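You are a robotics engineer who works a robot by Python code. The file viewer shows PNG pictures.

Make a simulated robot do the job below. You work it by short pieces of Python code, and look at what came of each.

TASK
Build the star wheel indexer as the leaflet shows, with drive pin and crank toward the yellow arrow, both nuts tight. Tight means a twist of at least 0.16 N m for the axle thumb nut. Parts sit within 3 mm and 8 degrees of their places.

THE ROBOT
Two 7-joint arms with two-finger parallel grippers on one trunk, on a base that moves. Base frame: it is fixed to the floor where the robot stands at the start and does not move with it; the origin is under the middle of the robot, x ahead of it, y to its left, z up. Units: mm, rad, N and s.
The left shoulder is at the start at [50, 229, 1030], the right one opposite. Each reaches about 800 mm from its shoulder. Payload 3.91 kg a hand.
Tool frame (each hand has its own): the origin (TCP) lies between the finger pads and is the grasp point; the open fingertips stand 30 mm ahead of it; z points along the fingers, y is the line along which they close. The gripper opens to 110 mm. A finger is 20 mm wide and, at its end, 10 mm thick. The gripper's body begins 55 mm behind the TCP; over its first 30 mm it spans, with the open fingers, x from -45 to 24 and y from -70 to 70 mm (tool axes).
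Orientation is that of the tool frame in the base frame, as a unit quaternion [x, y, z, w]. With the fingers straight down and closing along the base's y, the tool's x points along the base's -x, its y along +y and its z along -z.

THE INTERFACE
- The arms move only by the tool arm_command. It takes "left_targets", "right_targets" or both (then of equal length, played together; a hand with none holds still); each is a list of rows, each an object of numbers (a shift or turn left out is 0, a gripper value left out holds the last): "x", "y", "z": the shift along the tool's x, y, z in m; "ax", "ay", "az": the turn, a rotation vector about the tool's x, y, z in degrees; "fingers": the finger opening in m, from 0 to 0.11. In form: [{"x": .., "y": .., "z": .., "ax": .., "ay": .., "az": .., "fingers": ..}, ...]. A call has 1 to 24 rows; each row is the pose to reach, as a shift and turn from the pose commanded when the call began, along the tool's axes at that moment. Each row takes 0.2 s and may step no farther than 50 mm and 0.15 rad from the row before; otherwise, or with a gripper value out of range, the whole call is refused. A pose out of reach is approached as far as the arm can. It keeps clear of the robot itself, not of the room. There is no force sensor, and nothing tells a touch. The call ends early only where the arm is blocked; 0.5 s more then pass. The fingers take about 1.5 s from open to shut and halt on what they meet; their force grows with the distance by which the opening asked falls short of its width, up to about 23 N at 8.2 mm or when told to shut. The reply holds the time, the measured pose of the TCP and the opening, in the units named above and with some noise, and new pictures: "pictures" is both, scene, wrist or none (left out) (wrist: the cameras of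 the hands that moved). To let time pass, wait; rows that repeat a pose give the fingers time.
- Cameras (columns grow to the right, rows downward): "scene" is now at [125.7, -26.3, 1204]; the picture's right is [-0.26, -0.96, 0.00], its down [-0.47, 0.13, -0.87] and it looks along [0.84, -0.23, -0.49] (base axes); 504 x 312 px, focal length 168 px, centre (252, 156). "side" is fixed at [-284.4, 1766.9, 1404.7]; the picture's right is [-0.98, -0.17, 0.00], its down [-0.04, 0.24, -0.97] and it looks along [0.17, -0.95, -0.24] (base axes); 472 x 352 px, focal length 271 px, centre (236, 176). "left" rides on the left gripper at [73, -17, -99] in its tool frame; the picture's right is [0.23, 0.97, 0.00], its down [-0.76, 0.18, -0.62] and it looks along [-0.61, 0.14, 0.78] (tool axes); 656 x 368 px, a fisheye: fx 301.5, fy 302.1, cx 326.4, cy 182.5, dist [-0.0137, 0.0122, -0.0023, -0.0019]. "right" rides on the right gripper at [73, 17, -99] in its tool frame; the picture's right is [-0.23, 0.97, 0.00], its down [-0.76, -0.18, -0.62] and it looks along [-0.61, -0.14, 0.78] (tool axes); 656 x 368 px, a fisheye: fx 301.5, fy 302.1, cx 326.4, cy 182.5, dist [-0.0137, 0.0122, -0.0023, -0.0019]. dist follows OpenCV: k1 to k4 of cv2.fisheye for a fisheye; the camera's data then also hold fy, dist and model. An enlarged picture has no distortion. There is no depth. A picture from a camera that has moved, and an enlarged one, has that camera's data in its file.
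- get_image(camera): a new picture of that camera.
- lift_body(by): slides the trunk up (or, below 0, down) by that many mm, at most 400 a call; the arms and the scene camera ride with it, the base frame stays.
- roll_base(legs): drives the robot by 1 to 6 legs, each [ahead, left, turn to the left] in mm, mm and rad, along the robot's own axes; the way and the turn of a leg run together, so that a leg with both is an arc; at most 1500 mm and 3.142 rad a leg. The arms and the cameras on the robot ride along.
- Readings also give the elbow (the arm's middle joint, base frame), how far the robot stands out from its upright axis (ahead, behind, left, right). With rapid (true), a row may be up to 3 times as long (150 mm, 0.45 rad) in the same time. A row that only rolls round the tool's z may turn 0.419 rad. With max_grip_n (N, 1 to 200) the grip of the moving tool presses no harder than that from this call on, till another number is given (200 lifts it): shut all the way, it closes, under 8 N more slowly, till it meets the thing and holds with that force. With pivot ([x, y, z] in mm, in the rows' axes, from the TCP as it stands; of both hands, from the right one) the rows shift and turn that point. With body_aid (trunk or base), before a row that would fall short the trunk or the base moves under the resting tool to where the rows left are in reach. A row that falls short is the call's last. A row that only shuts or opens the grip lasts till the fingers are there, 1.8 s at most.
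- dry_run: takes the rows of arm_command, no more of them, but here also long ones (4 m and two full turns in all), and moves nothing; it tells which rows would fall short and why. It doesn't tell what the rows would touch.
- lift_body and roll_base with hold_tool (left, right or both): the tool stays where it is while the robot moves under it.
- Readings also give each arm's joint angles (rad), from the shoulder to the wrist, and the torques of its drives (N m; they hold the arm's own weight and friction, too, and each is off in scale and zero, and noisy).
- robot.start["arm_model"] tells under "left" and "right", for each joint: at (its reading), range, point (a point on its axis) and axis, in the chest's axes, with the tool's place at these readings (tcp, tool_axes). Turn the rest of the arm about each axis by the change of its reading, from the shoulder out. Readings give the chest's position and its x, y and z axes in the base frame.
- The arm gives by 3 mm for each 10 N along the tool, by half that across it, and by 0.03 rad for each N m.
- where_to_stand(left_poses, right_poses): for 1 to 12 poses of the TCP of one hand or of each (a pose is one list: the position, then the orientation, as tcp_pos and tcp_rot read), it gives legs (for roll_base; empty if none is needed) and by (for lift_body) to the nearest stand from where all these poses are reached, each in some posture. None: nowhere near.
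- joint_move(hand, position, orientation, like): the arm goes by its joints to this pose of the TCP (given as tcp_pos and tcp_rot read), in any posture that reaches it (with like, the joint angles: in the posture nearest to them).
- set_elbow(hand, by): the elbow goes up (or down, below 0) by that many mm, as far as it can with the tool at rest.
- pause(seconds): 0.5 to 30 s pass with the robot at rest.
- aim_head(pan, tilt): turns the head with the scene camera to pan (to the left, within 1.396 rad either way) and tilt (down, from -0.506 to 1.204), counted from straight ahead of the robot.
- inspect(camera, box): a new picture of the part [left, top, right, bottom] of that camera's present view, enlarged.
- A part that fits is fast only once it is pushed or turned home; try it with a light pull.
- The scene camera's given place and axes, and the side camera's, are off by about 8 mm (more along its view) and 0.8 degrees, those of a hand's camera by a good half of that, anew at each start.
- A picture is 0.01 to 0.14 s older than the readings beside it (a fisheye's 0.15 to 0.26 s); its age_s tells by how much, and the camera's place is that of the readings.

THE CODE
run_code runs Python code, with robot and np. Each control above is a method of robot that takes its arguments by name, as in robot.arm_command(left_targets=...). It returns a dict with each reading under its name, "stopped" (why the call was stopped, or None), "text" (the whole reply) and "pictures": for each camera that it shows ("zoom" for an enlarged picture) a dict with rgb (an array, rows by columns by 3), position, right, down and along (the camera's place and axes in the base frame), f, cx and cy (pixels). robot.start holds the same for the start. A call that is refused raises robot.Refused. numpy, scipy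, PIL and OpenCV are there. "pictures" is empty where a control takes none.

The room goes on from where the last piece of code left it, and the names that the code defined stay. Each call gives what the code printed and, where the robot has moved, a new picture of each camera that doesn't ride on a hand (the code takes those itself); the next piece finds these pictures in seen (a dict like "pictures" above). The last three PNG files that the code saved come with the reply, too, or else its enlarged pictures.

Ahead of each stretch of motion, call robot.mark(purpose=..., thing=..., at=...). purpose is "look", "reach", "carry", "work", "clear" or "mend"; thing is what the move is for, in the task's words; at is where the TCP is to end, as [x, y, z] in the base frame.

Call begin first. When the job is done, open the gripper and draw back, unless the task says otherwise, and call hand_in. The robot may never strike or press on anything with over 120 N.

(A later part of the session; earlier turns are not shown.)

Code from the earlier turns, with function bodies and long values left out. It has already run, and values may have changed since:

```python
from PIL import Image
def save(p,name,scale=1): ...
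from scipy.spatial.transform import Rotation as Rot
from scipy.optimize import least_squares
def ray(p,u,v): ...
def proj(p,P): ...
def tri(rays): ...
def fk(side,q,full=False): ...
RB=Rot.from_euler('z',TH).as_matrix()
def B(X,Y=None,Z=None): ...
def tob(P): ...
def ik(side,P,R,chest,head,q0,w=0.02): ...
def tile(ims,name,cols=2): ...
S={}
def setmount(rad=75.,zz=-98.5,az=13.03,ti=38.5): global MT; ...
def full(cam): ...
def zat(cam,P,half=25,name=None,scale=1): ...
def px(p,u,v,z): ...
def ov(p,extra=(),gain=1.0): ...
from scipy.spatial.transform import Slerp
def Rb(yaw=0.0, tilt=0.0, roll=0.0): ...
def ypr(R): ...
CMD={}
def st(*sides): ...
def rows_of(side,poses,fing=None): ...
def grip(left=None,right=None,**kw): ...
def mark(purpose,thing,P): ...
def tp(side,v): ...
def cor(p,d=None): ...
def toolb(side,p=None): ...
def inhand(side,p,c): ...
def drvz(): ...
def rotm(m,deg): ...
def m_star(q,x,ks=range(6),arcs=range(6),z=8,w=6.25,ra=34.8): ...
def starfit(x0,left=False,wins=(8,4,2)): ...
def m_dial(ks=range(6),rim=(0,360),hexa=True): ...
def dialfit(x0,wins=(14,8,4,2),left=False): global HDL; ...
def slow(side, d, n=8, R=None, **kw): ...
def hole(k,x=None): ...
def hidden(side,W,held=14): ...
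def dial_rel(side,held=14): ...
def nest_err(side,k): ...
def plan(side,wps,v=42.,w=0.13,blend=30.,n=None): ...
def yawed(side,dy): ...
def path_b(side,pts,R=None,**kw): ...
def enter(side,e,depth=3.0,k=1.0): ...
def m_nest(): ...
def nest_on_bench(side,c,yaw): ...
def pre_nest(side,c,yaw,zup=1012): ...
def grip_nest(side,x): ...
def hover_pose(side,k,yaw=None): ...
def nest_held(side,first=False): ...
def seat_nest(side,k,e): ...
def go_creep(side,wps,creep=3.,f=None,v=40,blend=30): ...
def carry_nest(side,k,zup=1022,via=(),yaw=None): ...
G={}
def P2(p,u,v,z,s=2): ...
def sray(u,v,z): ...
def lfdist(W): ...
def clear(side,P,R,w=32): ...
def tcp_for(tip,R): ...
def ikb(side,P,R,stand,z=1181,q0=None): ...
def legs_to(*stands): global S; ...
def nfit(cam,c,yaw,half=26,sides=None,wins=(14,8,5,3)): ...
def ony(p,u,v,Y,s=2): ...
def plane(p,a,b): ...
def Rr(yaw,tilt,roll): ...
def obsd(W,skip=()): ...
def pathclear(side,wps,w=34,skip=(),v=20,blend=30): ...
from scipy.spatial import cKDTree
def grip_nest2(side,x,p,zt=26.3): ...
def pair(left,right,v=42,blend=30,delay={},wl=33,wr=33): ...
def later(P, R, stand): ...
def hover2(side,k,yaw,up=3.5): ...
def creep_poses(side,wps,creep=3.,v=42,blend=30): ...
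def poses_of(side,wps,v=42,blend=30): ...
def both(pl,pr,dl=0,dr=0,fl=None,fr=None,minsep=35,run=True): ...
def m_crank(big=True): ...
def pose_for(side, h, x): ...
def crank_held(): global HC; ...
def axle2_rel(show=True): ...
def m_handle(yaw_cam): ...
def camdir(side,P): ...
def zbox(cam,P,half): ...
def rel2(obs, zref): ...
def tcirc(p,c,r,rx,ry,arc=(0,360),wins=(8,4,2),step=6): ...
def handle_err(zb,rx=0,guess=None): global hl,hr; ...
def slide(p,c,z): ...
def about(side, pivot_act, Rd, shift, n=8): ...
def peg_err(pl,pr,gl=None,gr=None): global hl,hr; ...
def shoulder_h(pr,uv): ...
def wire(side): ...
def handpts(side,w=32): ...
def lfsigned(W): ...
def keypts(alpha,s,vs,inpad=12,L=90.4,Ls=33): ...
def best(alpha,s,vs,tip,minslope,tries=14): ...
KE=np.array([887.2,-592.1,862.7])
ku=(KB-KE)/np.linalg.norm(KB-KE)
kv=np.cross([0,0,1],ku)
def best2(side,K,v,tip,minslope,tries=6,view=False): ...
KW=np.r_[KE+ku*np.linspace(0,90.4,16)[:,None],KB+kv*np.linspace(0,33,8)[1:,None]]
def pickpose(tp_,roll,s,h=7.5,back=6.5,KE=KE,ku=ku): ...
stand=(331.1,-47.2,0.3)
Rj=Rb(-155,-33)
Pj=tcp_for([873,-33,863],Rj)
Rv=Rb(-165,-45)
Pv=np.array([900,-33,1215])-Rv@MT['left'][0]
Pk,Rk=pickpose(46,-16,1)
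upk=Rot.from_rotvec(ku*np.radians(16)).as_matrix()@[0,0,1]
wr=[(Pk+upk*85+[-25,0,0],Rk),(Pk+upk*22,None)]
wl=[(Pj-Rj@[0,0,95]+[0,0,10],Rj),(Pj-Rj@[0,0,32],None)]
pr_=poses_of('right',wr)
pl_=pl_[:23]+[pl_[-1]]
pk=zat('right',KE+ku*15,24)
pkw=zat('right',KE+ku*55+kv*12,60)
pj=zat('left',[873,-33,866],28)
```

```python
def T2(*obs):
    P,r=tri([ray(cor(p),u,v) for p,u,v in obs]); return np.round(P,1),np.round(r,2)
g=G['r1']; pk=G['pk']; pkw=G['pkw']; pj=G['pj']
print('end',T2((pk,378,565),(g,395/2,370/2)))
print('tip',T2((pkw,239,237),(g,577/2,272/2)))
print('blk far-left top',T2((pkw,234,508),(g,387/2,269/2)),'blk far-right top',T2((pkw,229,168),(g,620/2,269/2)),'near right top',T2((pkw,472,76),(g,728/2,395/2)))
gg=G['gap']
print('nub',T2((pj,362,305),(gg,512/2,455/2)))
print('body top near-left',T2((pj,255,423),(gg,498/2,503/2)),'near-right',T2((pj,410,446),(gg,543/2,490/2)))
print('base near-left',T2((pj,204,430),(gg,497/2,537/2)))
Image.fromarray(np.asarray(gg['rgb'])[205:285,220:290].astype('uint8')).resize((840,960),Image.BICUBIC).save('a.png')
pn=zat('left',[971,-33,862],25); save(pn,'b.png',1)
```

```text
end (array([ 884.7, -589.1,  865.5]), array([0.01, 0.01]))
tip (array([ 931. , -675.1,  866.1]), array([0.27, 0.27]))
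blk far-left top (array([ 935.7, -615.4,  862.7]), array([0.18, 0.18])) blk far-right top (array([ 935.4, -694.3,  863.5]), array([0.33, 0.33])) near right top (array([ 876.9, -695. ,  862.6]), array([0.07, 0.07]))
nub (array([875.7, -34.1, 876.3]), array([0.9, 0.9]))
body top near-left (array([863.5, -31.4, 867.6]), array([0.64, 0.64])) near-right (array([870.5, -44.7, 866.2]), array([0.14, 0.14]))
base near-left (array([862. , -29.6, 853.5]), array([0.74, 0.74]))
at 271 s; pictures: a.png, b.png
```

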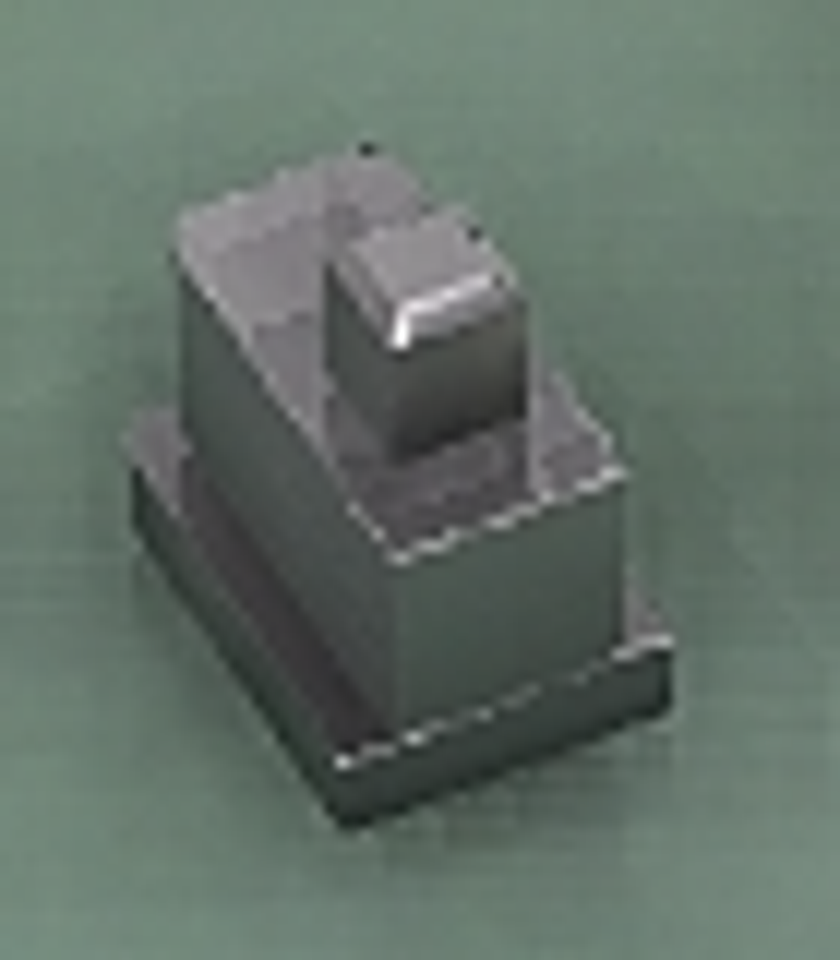

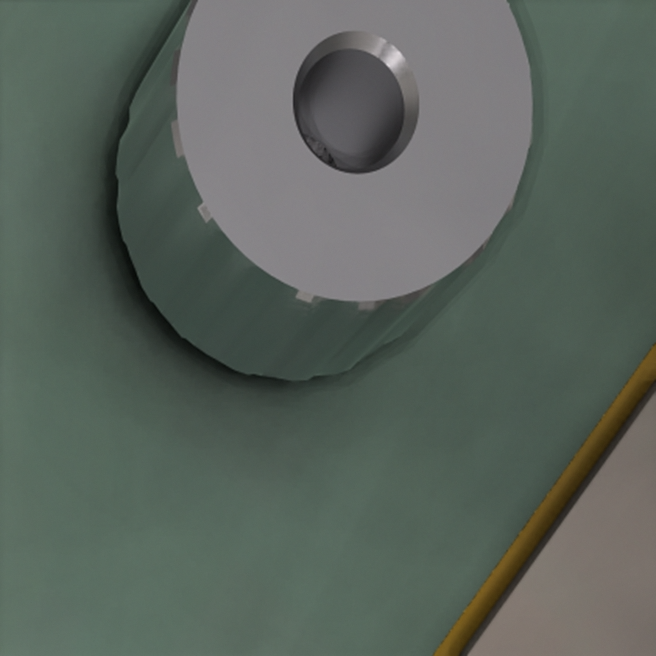

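```python
zk=865.3
a=px(pk,378,565,zk); b=px(pk,286,0,zk); ku=(b-a)/np.linalg.norm(b-a); kv=np.cross([0,0,1],ku); KE=a; tipk=px(pkw,239,237,zk)
Lk=(tipk-KE)@ku; Ls=(tipk-KE)@kv; print(KE,ku,Lk,Ls)
KB=KE+ku*Lk; KW=np.r_[KE+ku*np.linspace(0,Lk,16)[:,None],KB+kv*np.linspace(0,Ls,8)[1:,None]]
KE0,ku0,KW0=KE.copy(),ku.copy(),KW.copy()
for tp_,roll in ((46,-20),(46,-28),(50,-28),(53,-28)):
    Pk,Rk=pickpose(tp_,roll,1,KE=KE,ku=ku); W=Pk+handpts('right',11)@Rk.T; K=(KW-Pk)@Rk; v=kv@Rk
    print(tp_,roll,'pick: leaf %.1f low %.1f'%(lfsigned(W).min(),W[:,2].min()),obsd(W,('block',)))
    for ms in (50,58):
        c,sl,Ru,Pu,los=best2('right',K,v,[1033,-31.7,855],ms,4)
        print('    use: %.1f slope %.0f'%(c,sl),np.round(Pu),np.round(Ru[:,2],2),np.round(Ru[:,0],2),np.round(Ru@v,2))
tile([ov(pk,[KW]),ov(pkw,[KW])],'a.png')
```

```text
[ 884.73 -589.11  865.3 ] [ 0.14 -0.99  0.  ] 92.15595785285515 34.85366460603201
46 -20 pick: leaf 16.7 low 852.6 (11.6, 'w2')
    use: 11.5 slope 50 [953. -36. 930.] [ 0.92 -0.28 -0.29] [ 0.13  0.89 -0.43] [-0.17 -0.62 -0.77]
    use: 9.6 slope 58 [949. -38. 926.] [ 0.9  -0.32 -0.29] [ 0.23  0.92 -0.3 ] [-0.18 -0.5  -0.85]
46 -28 pick: leaf 21.3 low 851.1 (11.2, 'w2')
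    use: 12.0 slope 51 [953. -36. 932.] [ 0.88 -0.3  -0.37] [ 0.18  0.93 -0.32] [-0.17 -0.6  -0.78]
    use: 10.3 slope 58 [957. -38. 936.] [ 0.81 -0.34 -0.47] [ 0.28  0.94 -0.19] [-0.28 -0.45 -0.85]
50 -28 pick: leaf 15.8 low 851.1 (11.7, 'w2')
    use: 14.0 slope 53 [955. -35. 936.] [ 0.85 -0.29 -0.44] [ 0.19  0.95 -0.26] [-0.25 -0.55 -0.8 ]
    use: 13.0 slope 58 [956. -37. 937.] [ 0.82 -0.31 -0.49] [ 0.27  0.95 -0.16] [-0.3  -0.43 -0.85]
53 -28 pick: leaf 12.1 low 851.0 (12.1, 'w2')
    use: 15.6 slope 55 [955. -34. 937.] [ 0.84 -0.27 -0.47] [ 0.2   0.96 -0.2 ] [-0.29 -0.5  -0.82]
    use: 14.9 slope 58 [955. -35. 938.] [ 0.82 -0.29 -0.5 ] [ 0.26  0.96 -0.13] [-0.32 -0.42 -0.85]
at 271 s; pictures: a.png
```

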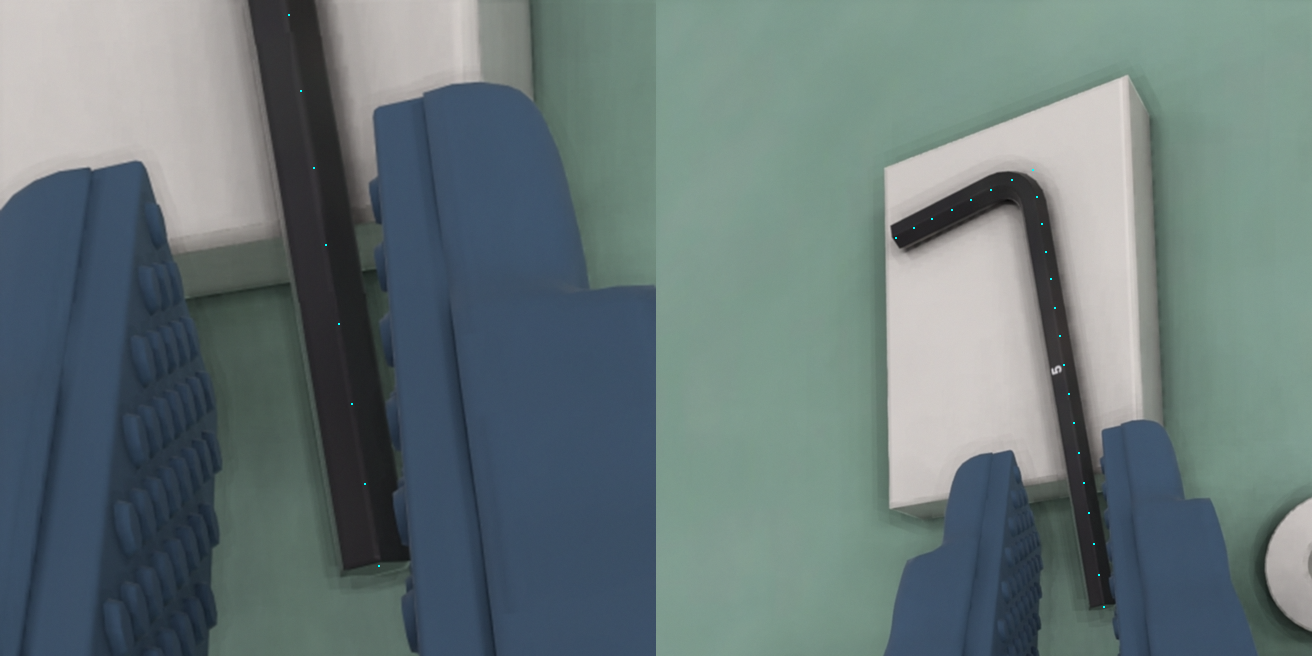

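```python
zj=867.0; cj=[px(pj,u,v,zj) for u,v in((255,423),(410,446),(450,160),(292,130))]; print(np.round(cj,1))
dj=(cj[3]-cj[0])+(cj[2]-cj[1]); yj=np.degrees(np.arctan2(dj[1],dj[0])); dj/=np.linalg.norm(dj); CJ=(cj[0]+cj[1])/2+dj*14; print(CJ,yj)
Rj=Rb(yj-180,-33); Pj=tcp_for([*(CJ[:2]+dj[:2]*1.5),862.0],Rj)
Pk,Rk=pickpose(50,-29,1,KE=KE,ku=ku); upk=Rot.from_rotvec(ku*np.radians(29)).as_matrix()@[0,0,1]
def offs(side): return CMD[side][0]-toolb(side)[0]
ol,or_=offs('left')*.6,offs('right')*.6
wr=[(Pk+or_+upk*14,Rk),(Pk+or_,None)]; wl=[(Pj+ol-Rj@[0,0,18],Rj),(Pj+ol,None)]
pathclear('right',wr,11,skip=('block',)); pathclear('left',wl,26)
both(poses_of('left',wl,v=8,blend=4),plan('right',wr,6,.07,4,plan('right',wr,6,.07,4)),fr=(11.5,0),fl=None); st('left','right')
pk=zat('right',KE+ku*15,22); pj=zat('left',[873,-33,866],26); ps=zat('scene',KE+ku*10,30)
a=px(pk,*proj(cor(pk),KE)[0],zk)
tile([ov(pk,[KW]),pj,ps],'a.png'); print(inhand('right',pk,KE),inhand('right',pk,KE+ku*15))
```

```text
[[863.6 -32.  867. ]
 [870.3 -44.4 867. ]
 [892.6 -32.5 867. ]
 [886.1 -19.8 867. ]]
[879.27 -31.56 867.  ] 28.431589987604145
leaflet 14.6 wall 159.5 obst (11.4, 'w2') lowest 851.9
leaflet 6.6 wall 175.8 obst (40.0, 'strip3') lowest 855.7
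rows 9 hand-hand 253
left [866.05 -38.38 887.03] [-151.58  -32.93   -0.17] cmd-act [-0.88 -0.21 -0.49] w 27.6 q [1.59, -0.002, -2.089, 1.361, 1.129, -1.285, -1.093] tq [13.22, 1.96, 4.39, -1.51, -0.4, -0.3, 0.14]
right [ 874.08 -580.86  882.95] [ 68.27 -42.12 -40.55] cmd-act [-0.13  0.88  0.34] w 11.6 q [1.26, 1.033, -1.78, 1.41, 0.412, -1.218, -0.579] tq [10.51, 3.04, 6.83, -0.12, -0.74, -0.49, -0.11]
[-9.07  0.29 20.26] [ 0.6   0.35 31.73]
at 273 s; pictures: scene, side, a.png
```

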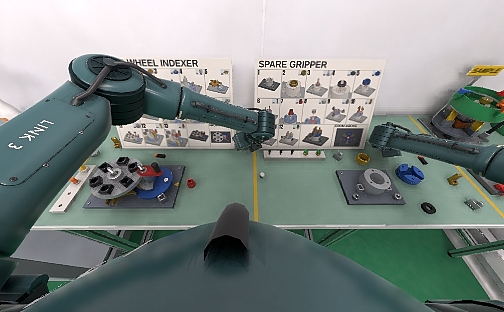

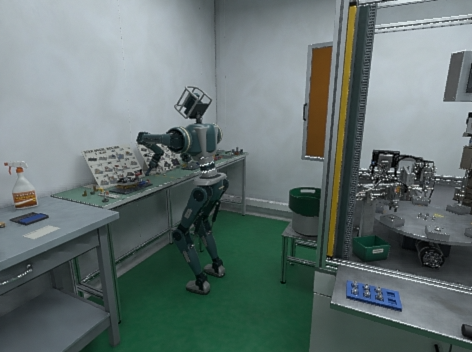

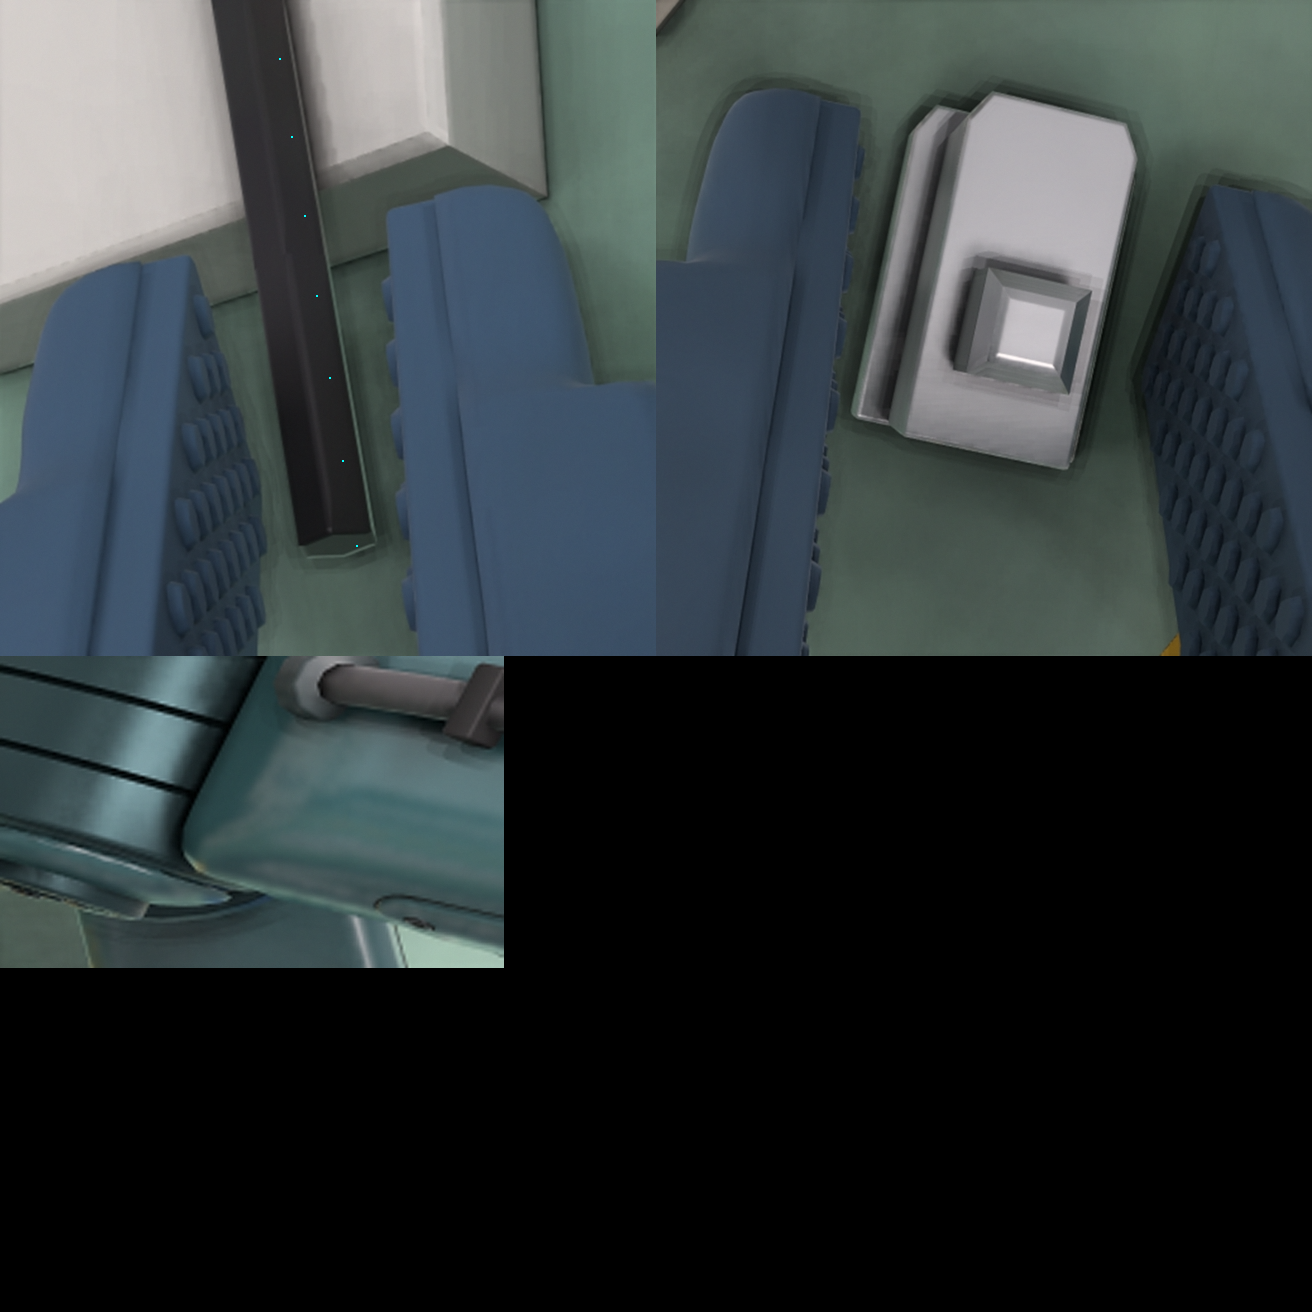

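```python
G['pj_before']=pj; G['pkw_before']=zat('right',KE+ku*50+kv*12,62)
grip(left=0,right=0); st('left','right')
JAWPOSE=(CMD['left'][0].copy(),CMD['left'][1].copy()); KEYPOSE=(CMD['right'][0].copy(),CMD['right'][1].copy()); KEYACT=toolb('right'); JAWACT=toolb('left')
pkw=zat('right',KE+ku*50+kv*12,62); pj=zat('left',[873,-33,866],26); G['pkw_grip']=pkw
tile([ov(G['pkw_before'],[KW]),ov(pkw,[KW]),pj],'a.png')
```

```text
left [865.65 -37.65 887.07] [-151.67  -33.09   -0.27] cmd-act [-0.48 -0.93 -0.53] w 13.2 q [1.592, -0.002, -2.089, 1.363, 1.127, -1.286, -1.093] tq [12.31, 1.18, 4.0, -1.59, -0.29, -0.28, 0.16]
right [ 873.87 -580.86  882.95] [ 68.27 -42.11 -40.56] cmd-act [0.07 0.89 0.34] w 4.0 q [1.26, 1.033, -1.78, 1.41, 0.412, -1.218, -0.579] tq [11.08, 3.06, 6.49, -0.39, -0.8, -0.44, -0.11]
at 274 s; pictures: scene, side, a.png
```

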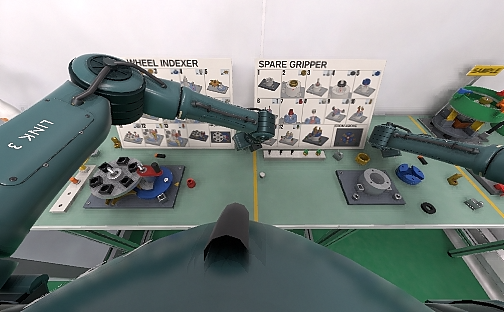

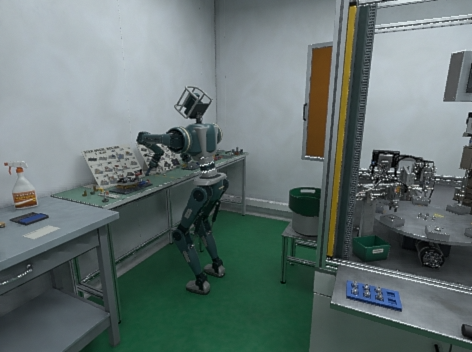

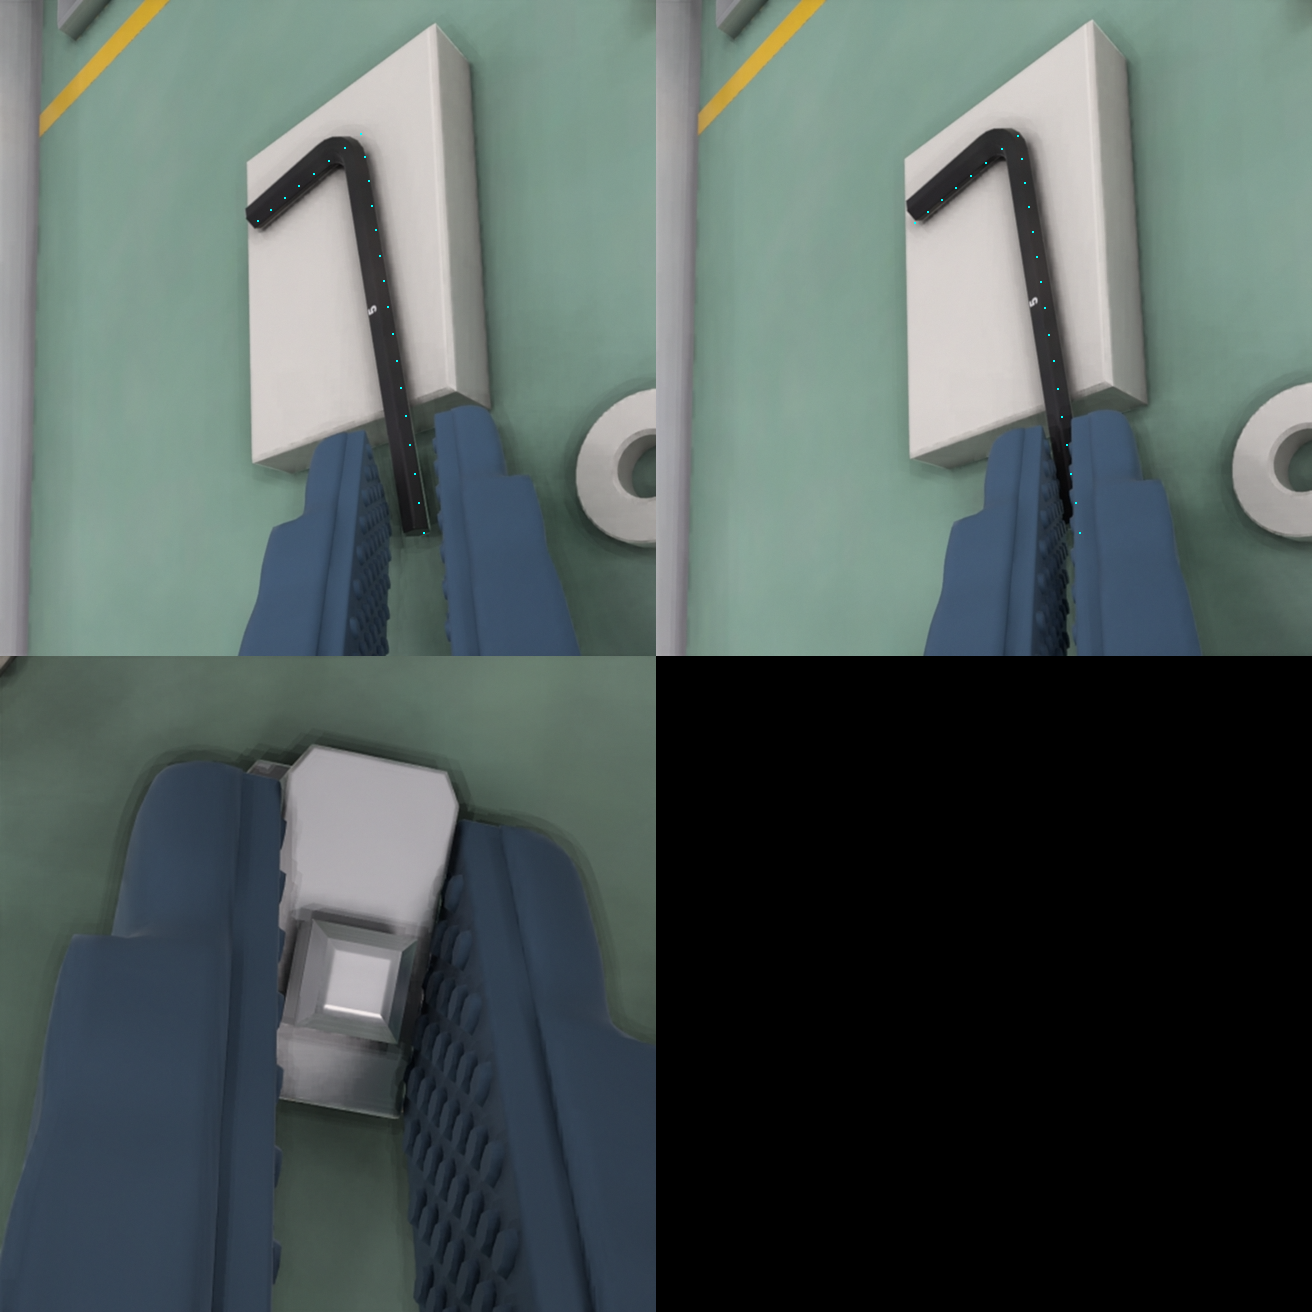

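```python
Rv=Rb(-165,-45); Pv=np.array([900,-33,1215])-Rv@MT['left'][0]
P,R=CMD['left']; wl=[(P+[-6,-2,30],None),([870,-45,1020],None),(Pv,Rv)]
P,R=CMD['right']; wr=[(P+[0,0,12],None),(P+[-25,0,45],None)]
pathclear('left',wl,14); pathclear('right',wr,5,skip=('block',))
mark('carry','hex key',wr[-1][0]); both(poses_of('left',wl,v=36,blend=20),poses_of('right',wr,v=14,blend=8)); st('left','right')
Pa,Ra=KEYACT; KT=(KW-Pa)@Ra; Pt,Rt=toolb('right')
pkw=zat('right',tp('right',(KE+ku*50+kv*12-Pa)@Ra),62)
pg=zat('left',[1003,-32,860],55); G['gapL']=pg
tile([ov(pkw,[Pt+KT@Rt.T]),pg,full('left')],'a.png')
```

```text
leaflet 14.5 wall 120.2 obst (45.5, 'strip3') lowest 862.4
leaflet 16.9 wall 165.8 obst (17.2, 'w2') lowest 859.3
rows 11 hand-hand 255
left [ 922.76  -44.79 1093.03] [-165.03  -44.96   -0.14] cmd-act [-1.04 -0.    0.66] w 13.2 q [1.943, 0.08, -1.946, 1.415, 1.192, -1.323, -1.457] tq [13.57, 3.5, 5.16, -3.08, -0.65, -0.06, 0.12]
right [ 849.38 -579.56  927.79] [ 68.26 -42.08 -40.52] cmd-act [-0.43 -0.41  0.49] w 4.0 q [1.332, 1.164, -1.751, 1.611, 0.433, -1.318, -0.641] tq [10.07, 2.26, 7.25, 0.2, -0.83, -0.33, -0.12]
at 276 s; pictures: scene, side, a.png
```

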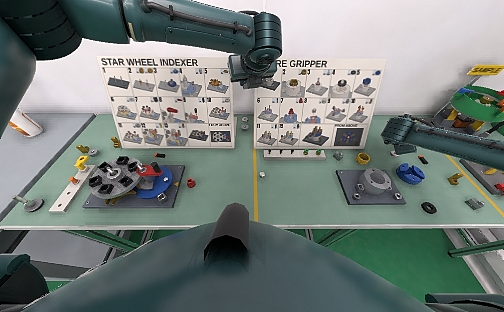

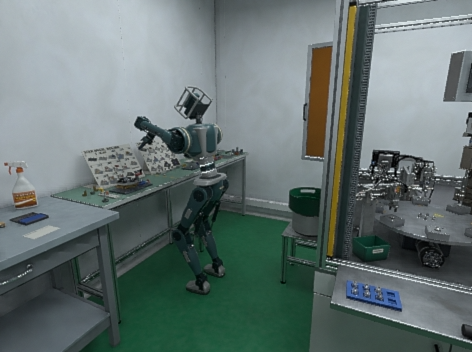

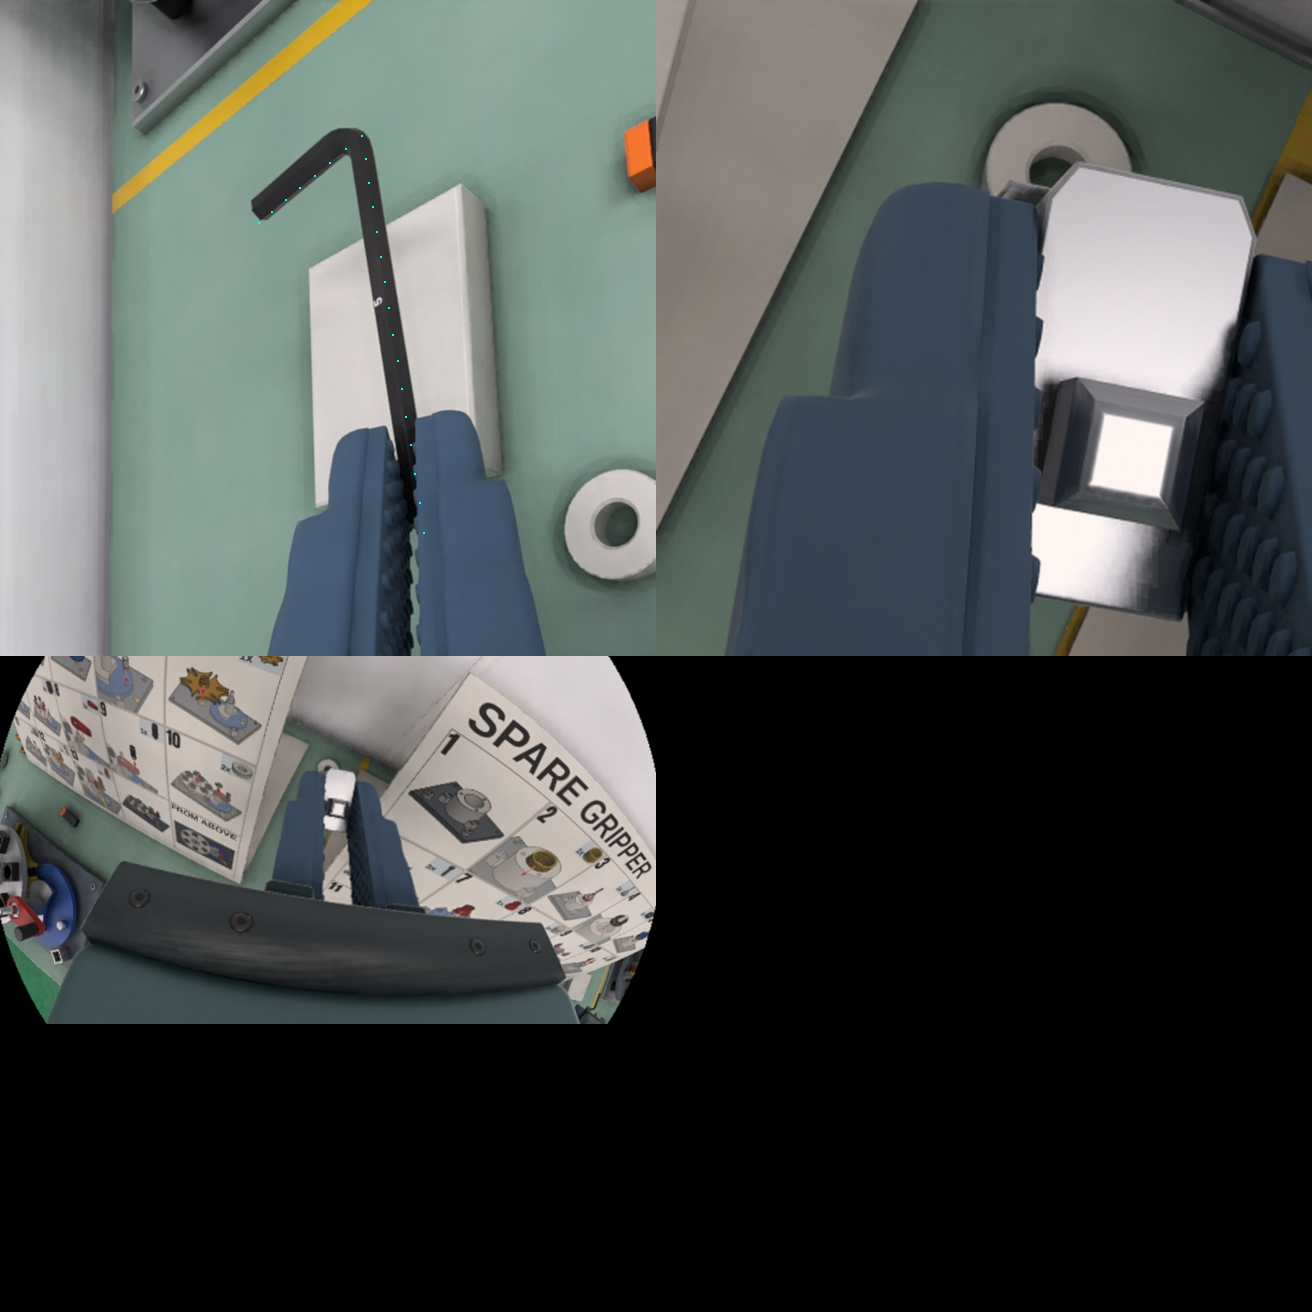

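```python
Pt,Rt=toolb('right',pkw); uT=ku@Ra; vT=kv@Ra; NT=np.cross(uT,vT); E0=np.array([-9.07,0,20.26])
def onL(p,u,v):
    o,d=ray(cor(p),u,v); o=(o-Pt)@Rt; d=d@Rt; return o+d*((E0-o)@NT/(d@NT))
t=onL(pkw,259,209); print('tip',(t-E0)@uT,(t-E0)@vT)
for uv in((362,180),(380,300),(404,410),(320,162)): q=onL(pkw,*uv); print(np.round([(q-E0)@uT,(q-E0)@vT],1))
def mkkey(Lk,Ls,dv=0):
    Bn=E0+uT*Lk+vT*dv; return np.r_[E0+(Bn-E0)*np.linspace(0,1,16)[:,None],Bn+vT*np.linspace(0,Ls,8)[1:,None]]
KT=mkkey((t-E0)@uT,(t-E0)@vT)
H4=handpts('right',4.5)
def Rfrom(u,v): return Rot.align_vectors([u,v],[uT,vT])[0].as_matrix()
def evalk(P,R):
    W=P+H4@R.T; Wk=P+KT@R.T; return dict(hand=round(lfsigned(W).min(),1),key=round(lfsigned(Wk).min()-2.9,1),low=round(W[:,2].min()),wrist=np.round(P-190*R[:,2]).tolist())
BAR=KT[15]+vT*19
def Rbar(beta,g,yaw=0):
    b,g=np.radians([beta,g]); return Rot.from_euler('z',yaw,degrees=True).as_matrix()@Rfrom([np.cos(b),np.sin(b)*np.sin(g),-np.sin(b)*np.cos(g)],[0,-np.cos(g),-np.sin(g)])
for g in (15,22,28):
    for beta in (50,57,64):
        R=Rbar(beta,g); P=np.array([994,-32.6,862])-R@BAR; print(g,beta,evalk(P,R),'tip z %.1f'%(P+R@KT[-1])[2], 'angle',np.degrees(Rot.from_matrix(R@CMD['right'][1].T).magnitude()).round())
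```

```text
tip 95.42720579992232 34.00517465033013
[81.6  1.6]
[51.9  1.7]
[25.9  0. ]
[94.1 12.6]
15 50 {'hand': np.float64(7.0), 'key': np.float64(14.9), 'low': 889, 'wrist': [738.0, 24.0, 993.0]} tip z 858.1 angle 158.0
15 57 {'hand': np.float64(9.3), 'key': np.float64(14.9), 'low': 910, 'wrist': [753.0, 16.0, 1022.0]} tip z 858.1 angle 154.0
15 64 {'hand': np.float64(9.2), 'key': np.float64(14.9), 'low': 925, 'wrist': [772.0, 9.0, 1049.0]} tip z 858.1 angle 149.0
22 50 {'hand': np.float64(15.1), 'key': np.float64(15.7), 'low': 901, 'wrist': [738.0, 7.0, 999.0]} tip z 856.4 angle 163.0
22 57 {'hand': np.float64(12.7), 'key': np.float64(15.7), 'low': 918, 'wrist': [753.0, -4.0, 1027.0]} tip z 856.4 angle 159.0
22 64 {'hand': np.float64(10.0), 'key': np.float64(15.7), 'low': 924, 'wrist': [772.0, -15.0, 1053.0]} tip z 856.4 angle 154.0
28 50 {'hand': np.float64(8.4), 'key': np.float64(16.0), 'low': 900, 'wrist': [738.0, -7.0, 1002.0]} tip z 855.0 angle 168.0
28 57 {'hand': np.float64(4.9), 'key': np.float64(12.7), 'low': 917, 'wrist': [753.0, -21.0, 1029.0]} tip z 855.0 angle 163.0
28 64 {'hand': np.float64(1.5), 'key': np.float64(10.0), 'low': 922, 'wrist': [772.0, -35.0, 1054.0]} tip z 855.0 angle 159.0
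at 276 s; pictures: none, as the robot has not moved
```

```python
Rn_=Rbar(55,21); Pst=np.array([915,-32.6,890])-Rn_@BAR; print(Pst,evalk(Pst,Rn_),evalk(np.array([994,-32.6,862])-Rn_@BAR,Rn_))
def track(side,ps,q0=None,every=3):
    q=np.array(S[side+'_joint angles']) if q0 is None else q0; x,y,h=S['robot x, y, heading']; ch=np.array(S['chest position'])
    for i,(P,R) in enumerate(ps):
        q,e,m,el=ik(side,B(P),RB@R,ch,h,q,w=0.004)
        if i%every==0 or i==len(ps)-1: print(i,np.round(P),np.round(q,2),round(e,1),np.round(tob(el)),'key low %.0f'%(P+KT@R.T)[:,2].min() if side=='right' else '')
Rm=Rb(0,20)
print([np.degrees(Rot.from_matrix(a@b.T).magnitude()).round() for a,b in((Rm,CMD['right'][1]),(Rn_,Rm))])
wr=[([770,-330,1010],Rm),(Pst+[-45,0,35],Rn_),(Pst,None)]
ps=plan('right',wr,42,.14,40,plan('right',wr,42,.14,40)); print(len(ps)); track('right',ps)
wr2=[([775,-330,1000],Slerp([0,1],Rot.from_matrix([CMD['right'][1],Rn_]))(.48).as_matrix()),(Pst+[-45,0,35],Rn_),(Pst,None)]
ps2=plan('right',wr2,42,.14,40,plan('right',wr2,42,.14,40)); print(len(ps2)); track('right',ps2)
```

```text
[840.41 -33.07 971.25] {'hand': np.float64(59.0), 'key': np.float64(15.6), 'low': 942, 'wrist': [669.0, 2.0, 1046.0]} {'hand': np.float64(14.6), 'key': np.float64(15.6), 'low': 914, 'wrist': [748.0, 2.0, 1018.0]}
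[np.float64(102.0), np.float64(66.0)]
27
0 [ 847. -573.  930.] [ 0.94  1.16 -1.22  1.63  0.34 -1.41 -0.76] 0.0 [ 502. -552. 1111.] key low 910
3 [ 830. -520.  948.] [ 1.25  1.16 -1.49  1.74  0.66 -1.53 -0.39] 0.0 [ 519. -552. 1145.] key low 901
6 [ 812. -462.  967.] [ 1.45  1.16 -1.61  1.85  0.95 -1.56  0.  ] 0.0 [ 525. -552. 1170.] key low 893
9 [ 794. -405.  985.] [ 1.52  1.17 -1.6   1.96  1.16 -1.52  0.4 ] 0.0 [ 521. -554. 1181.] key low 892
12 [ 777. -348. 1003.] [ 1.49  1.2  -1.5   2.09  1.26 -1.43  0.81] 0.0 [ 514. -558. 1180.] key low 895
15 [ 776. -258. 1009.] [ 1.44  1.05 -1.5   2.27  0.98 -1.38  1.45] 0.0 [ 554. -535. 1168.] key low 897
18 [ 785. -152. 1008.] [ 1.38  0.65 -1.59  2.26  0.52 -1.64  2.08] 0.0 [ 638. -446. 1140.] key low 903
21 [ 796.  -51. 1005.] [ 0.38 -0.09 -0.89  1.98 -0.73 -1.64  1.46] 0.0 [ 509. -232.  908.] key low 915
24 [838. -33. 973.] [ 0.5  -0.06 -0.95  1.75 -0.68 -1.55  1.69] 0.0 [ 540. -240.  923.] key low 886
26 [840. -33. 971.] [ 0.5  -0.06 -0.96  1.74 -0.67 -1.55  1.7 ] 0.0 [ 541. -241.  924.] key low 885
26
0 [ 846. -571.  931.] [ 0.92  1.16 -1.21  1.65  0.33 -1.4  -0.75] 0.0 [ 499. -553. 1110.] key low 910
3 [ 825. -500.  951.] [ 1.14  1.19 -1.4   1.87  0.52 -1.51 -0.31] 0.0 [ 505. -557. 1136.] key low 906
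6 [ 803. -424.  973.] [ 1.31  1.18 -1.53  2.08  0.66 -1.56  0.18] 0.0 [ 514. -555. 1154.] key low 904
9 [ 781. -348.  994.] [ 1.45  1.12 -1.63  2.25  0.72 -1.59  0.72] 0.0 [ 536. -545. 1169.] key low 906
12 [ 779. -267. 1001.] [ 1.54  0.92 -1.74  2.31  0.66 -1.61  1.31] 0.0 [ 587. -510. 1179.] key low 902
15 [ 785. -183. 1003.] [ 1.55  0.64 -1.81  2.26  0.55 -1.69  1.88] 0.0 [ 643. -444. 1179.] key low 904
18 [ 791. -100. 1005.] [ 0.48  0.1  -0.9   2.11 -0.49 -1.79  1.25] 0.0 [ 537. -291.  920.] key low 911
21 [813. -34. 993.] [ 0.44 -0.1  -0.94  1.85 -0.74 -1.61  1.6 ] 0.0 [ 523. -229.  916.] key low 906
24 [840. -33. 971.] [ 0.5  -0.06 -0.96  1.74 -0.67 -1.55  1.7 ] 0.0 [ 541. -241.  924.] key low 885
25 [840. -33. 971.] [ 0.5  -0.06 -0.96  1.74 -0.67 -1.55  1.7 ] 0.0 [ 541. -241.  924.] key low 885
at 276 s; pictures: none, as the robot has not moved
```

```python
def ikel(side,P,R,ez,q0):
    x,y,h=S['robot x, y, heading']; ch=np.array(S['chest position']); Rc=Rot.from_euler('z',h).as_matrix(); Pc=Rc.T@(B(P)-ch); Rt=Rc.T@RB@R
    def f(q):
        p,r,pts,_=fk(side,q,True); return np.r_[(p-Pc)/10,Rot.from_matrix(r@Rt.T).as_rotvec()*30,(pts[3][2]+ch[2]-ez)/50]
    s=least_squares(f,q0); return np.round(s.x,2),round(s.cost,3),np.round(tob(Rc@fk(side,s.x,True)[2][3]+ch))
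KT2=KT
Kw_=KT; c,sl,Rw_,Pw_,los=best2('right',KT,vT,[1033,-31.7,855],58,4); print(c,sl,evalk(Pw_,Rw_))
for nm,P,R in(('stage',Pst,Rn_),('nut',np.array([994,-32.6,862])-Rn_@BAR,Rn_),('washer',Pw_,Rw_)):
    for ez in (1000,1060,1120,1170): print(nm,*ikel('right',P,R,ez,np.array([1.2,0,-1.5,1.5,-.2,-1.5,2.3])))
print(robot.dry_run(right_targets=rows_of('right',ps2[::2]+[ps2[-1]]))['text'])
print(tob(S['right_elbow']),tob(S['left_elbow']))
```

```text
14.42052986060896 58.0003405140482 {'hand': np.float64(14.4), 'key': np.float64(16.5), 'low': 910, 'wrist': [800.0, 32.0, 1029.0]}
stage [ 0.9   0.12 -1.36  1.74 -0.26 -1.75  2.1 ] 0.0 [ 628. -292. 1000.]
stage [ 1.14  0.14 -1.6   1.74 -0.01 -1.79  2.35] 0.0 [ 664. -298. 1060.]
stage [ 1.36  0.11 -1.82  1.74  0.22 -1.76  2.58] 0.0 [ 685. -289. 1120.]
stage [ 1.54  0.05 -2.    1.74  0.41 -1.7   2.77] 0.0 [ 692. -271. 1170.]
nut [ 0.9   0.05 -1.26  1.41 -0.29 -1.47  2.08] 0.0 [ 629. -273. 1000.]
nut [ 1.14  0.09 -1.58  1.41 -0.01 -1.51  2.33] 0.0 [ 665. -284. 1060.]
nut [ 1.37  0.06 -1.87  1.41  0.24 -1.48  2.57] 0.0 [ 685. -274. 1120.]
nut [ 1.54 -0.02 -2.11  1.41  0.44 -1.41  2.76] 0.0 [ 691. -251. 1170.]
washer [ 0.86 -0.17 -0.99  1.09 -0.42 -1.47  2.73] 0.0 [ 619. -207. 1000.]
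washer [ 1.13 -0.07 -1.45  1.09  0.05 -1.52  3.02] 0.0 [ 662. -234. 1060.]
washer [ 1.36 -0.08 -1.82  1.09  0.42 -1.47  3.25] 0.0 [ 681. -229. 1120.]
washer [ 1.55 -0.16 -2.14  1.09  0.73 -1.36  3.42] 0.0 [ 684. -208. 1170.]
every row is in reach
[ 518.36 -555.83 1153.5 ] [ 671.91  185.42 1294.3 ]
at 276 s; pictures: scene, side
```

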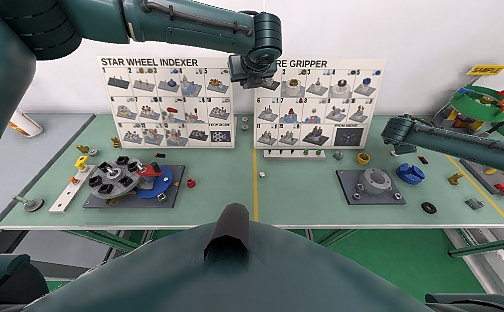

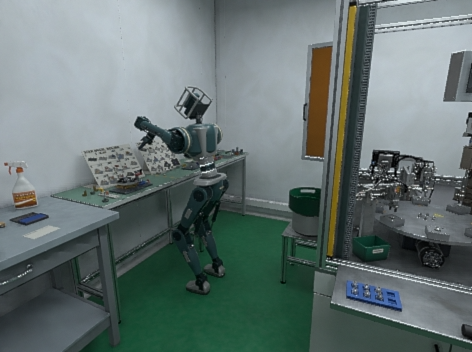

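```python
def keyclear(ps):
    L=[];O=[];Z=[]
    for (P0_,R0__),(P1,R1) in zip([CMD['right']]+ps[:-1],ps):
        for t in(.33,.67,1):
            P=P0_+(P1-P0_)*t; R=Slerp([0,1],Rot.from_matrix([R0__,R1]))(t).as_matrix(); W=np.r_[P+H4@R.T,P+KT@R.T]; L.append(lfsigned(W).min()); O.append(obsd(W)); Z.append(W[:,2].min())
    print('leaflet %.1f obst %s low %.1f'%(min(L),min(O),min(Z)))
Pst=np.array([905,-32.6,900])-Rn_@BAR
wr2=[([775,-330,1015],Slerp([0,1],Rot.from_matrix([CMD['right'][1],Rn_]))(.45).as_matrix()),(Pst+[-35,-10,25],Slerp([0,1],Rot.from_matrix([CMD['right'][1],Rn_]))(.95).as_matrix()),(Pst,Rn_)]
ps2=plan('right',wr2,42,.146,40,plan('right',wr2,42,.146,40)); print(len(ps2)); keyclear(ps2)
Rv=Rb(-165,-33); Pv=np.array([905,-33,1222])-Rv@MT['left'][0]; print(Pv,clear('left',Pv,Rv,14))
plv=poses_of('left',[(Pv,Rv)],v=25)
both(plv,ps2,run=False)
Hl=Pv+handpts('left',14)@Rv.T; print('to left at washer pose',cKDTree(Hl).query(Pw_+H4@Rw_.T)[0].min())
```

```text
24
leaflet 18.2 obst (25.5, 'strip') low 894.6
[ 901.98  -51.42 1099.62] {'leaf': np.float64(64.0), 'at': [10.0, 17.0, 30.0], 'wall': np.float64(143.3), 'low': np.float64(1125.4)}
rows 24 hand-hand 75
to left at washer pose 32.86557452510494
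at 276 s; pictures: scene, side
```

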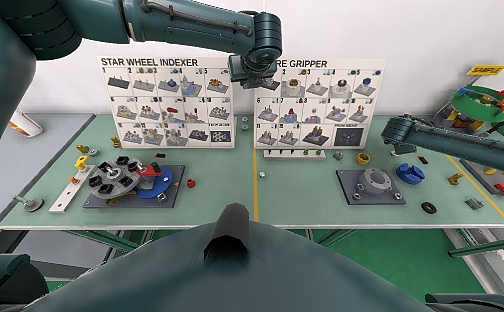

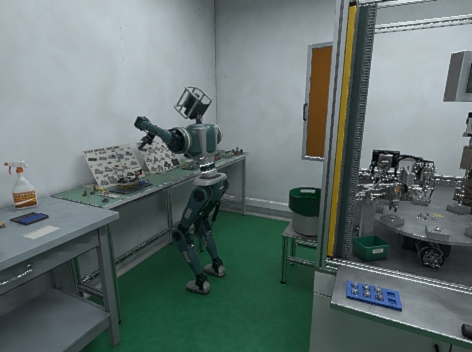

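```python
G['washS']=zat('scene',[1003,-32,860],48)
Pv=np.array([905,-33,1240])-Rv@MT['left'][0]; plv=poses_of('left',[(Pv,Rv)],v=25)
mark('carry','hex key',Pst); both(plv,ps2); st('left','right'); print(tob(S['right_elbow']))
Pt,Rt=toolb('right'); KWn=Pt+KT@Rt.T
pL=zat('left',[1003,-32,860],55); kS=zat('scene',KWn[-4],35); kR=zat('right',KWn[-4],28); kL=zat('left',KWn[-4],30)
G.update(gapL=pL,kS=kS,kR=kR,kL=kL)
tile([pL,ov(kR,[KWn]),ov(kS,[KWn]),ov(kL,[KWn])],'a.png')
```

```text
rows 24 hand-hand 88
left [ 903.74  -52.03 1117.45] [-165.01  -33.08   -0.06] cmd-act [-1.76  0.61  0.17] w 13.2 q [1.957, 0.093, -1.827, 1.335, 1.417, -1.405, -1.628] tq [13.76, 3.62, 5.41, -3.39, -0.56, 0.02, 0.18]
right [830.12 -33.67 981.15] [-74.78  46.08  55.2 ] cmd-act [0.28 0.6  0.1 ] w 4.0 q [1.005, 0.133, -1.454, 1.782, -0.157, -1.812, 2.19] tq [11.56, -1.32, 6.89, 2.67, -0.9, 0.01, -0.15]
[ 642.93 -297.   1026.4 ]
at 281 s; pictures: scene, side, a.png
```

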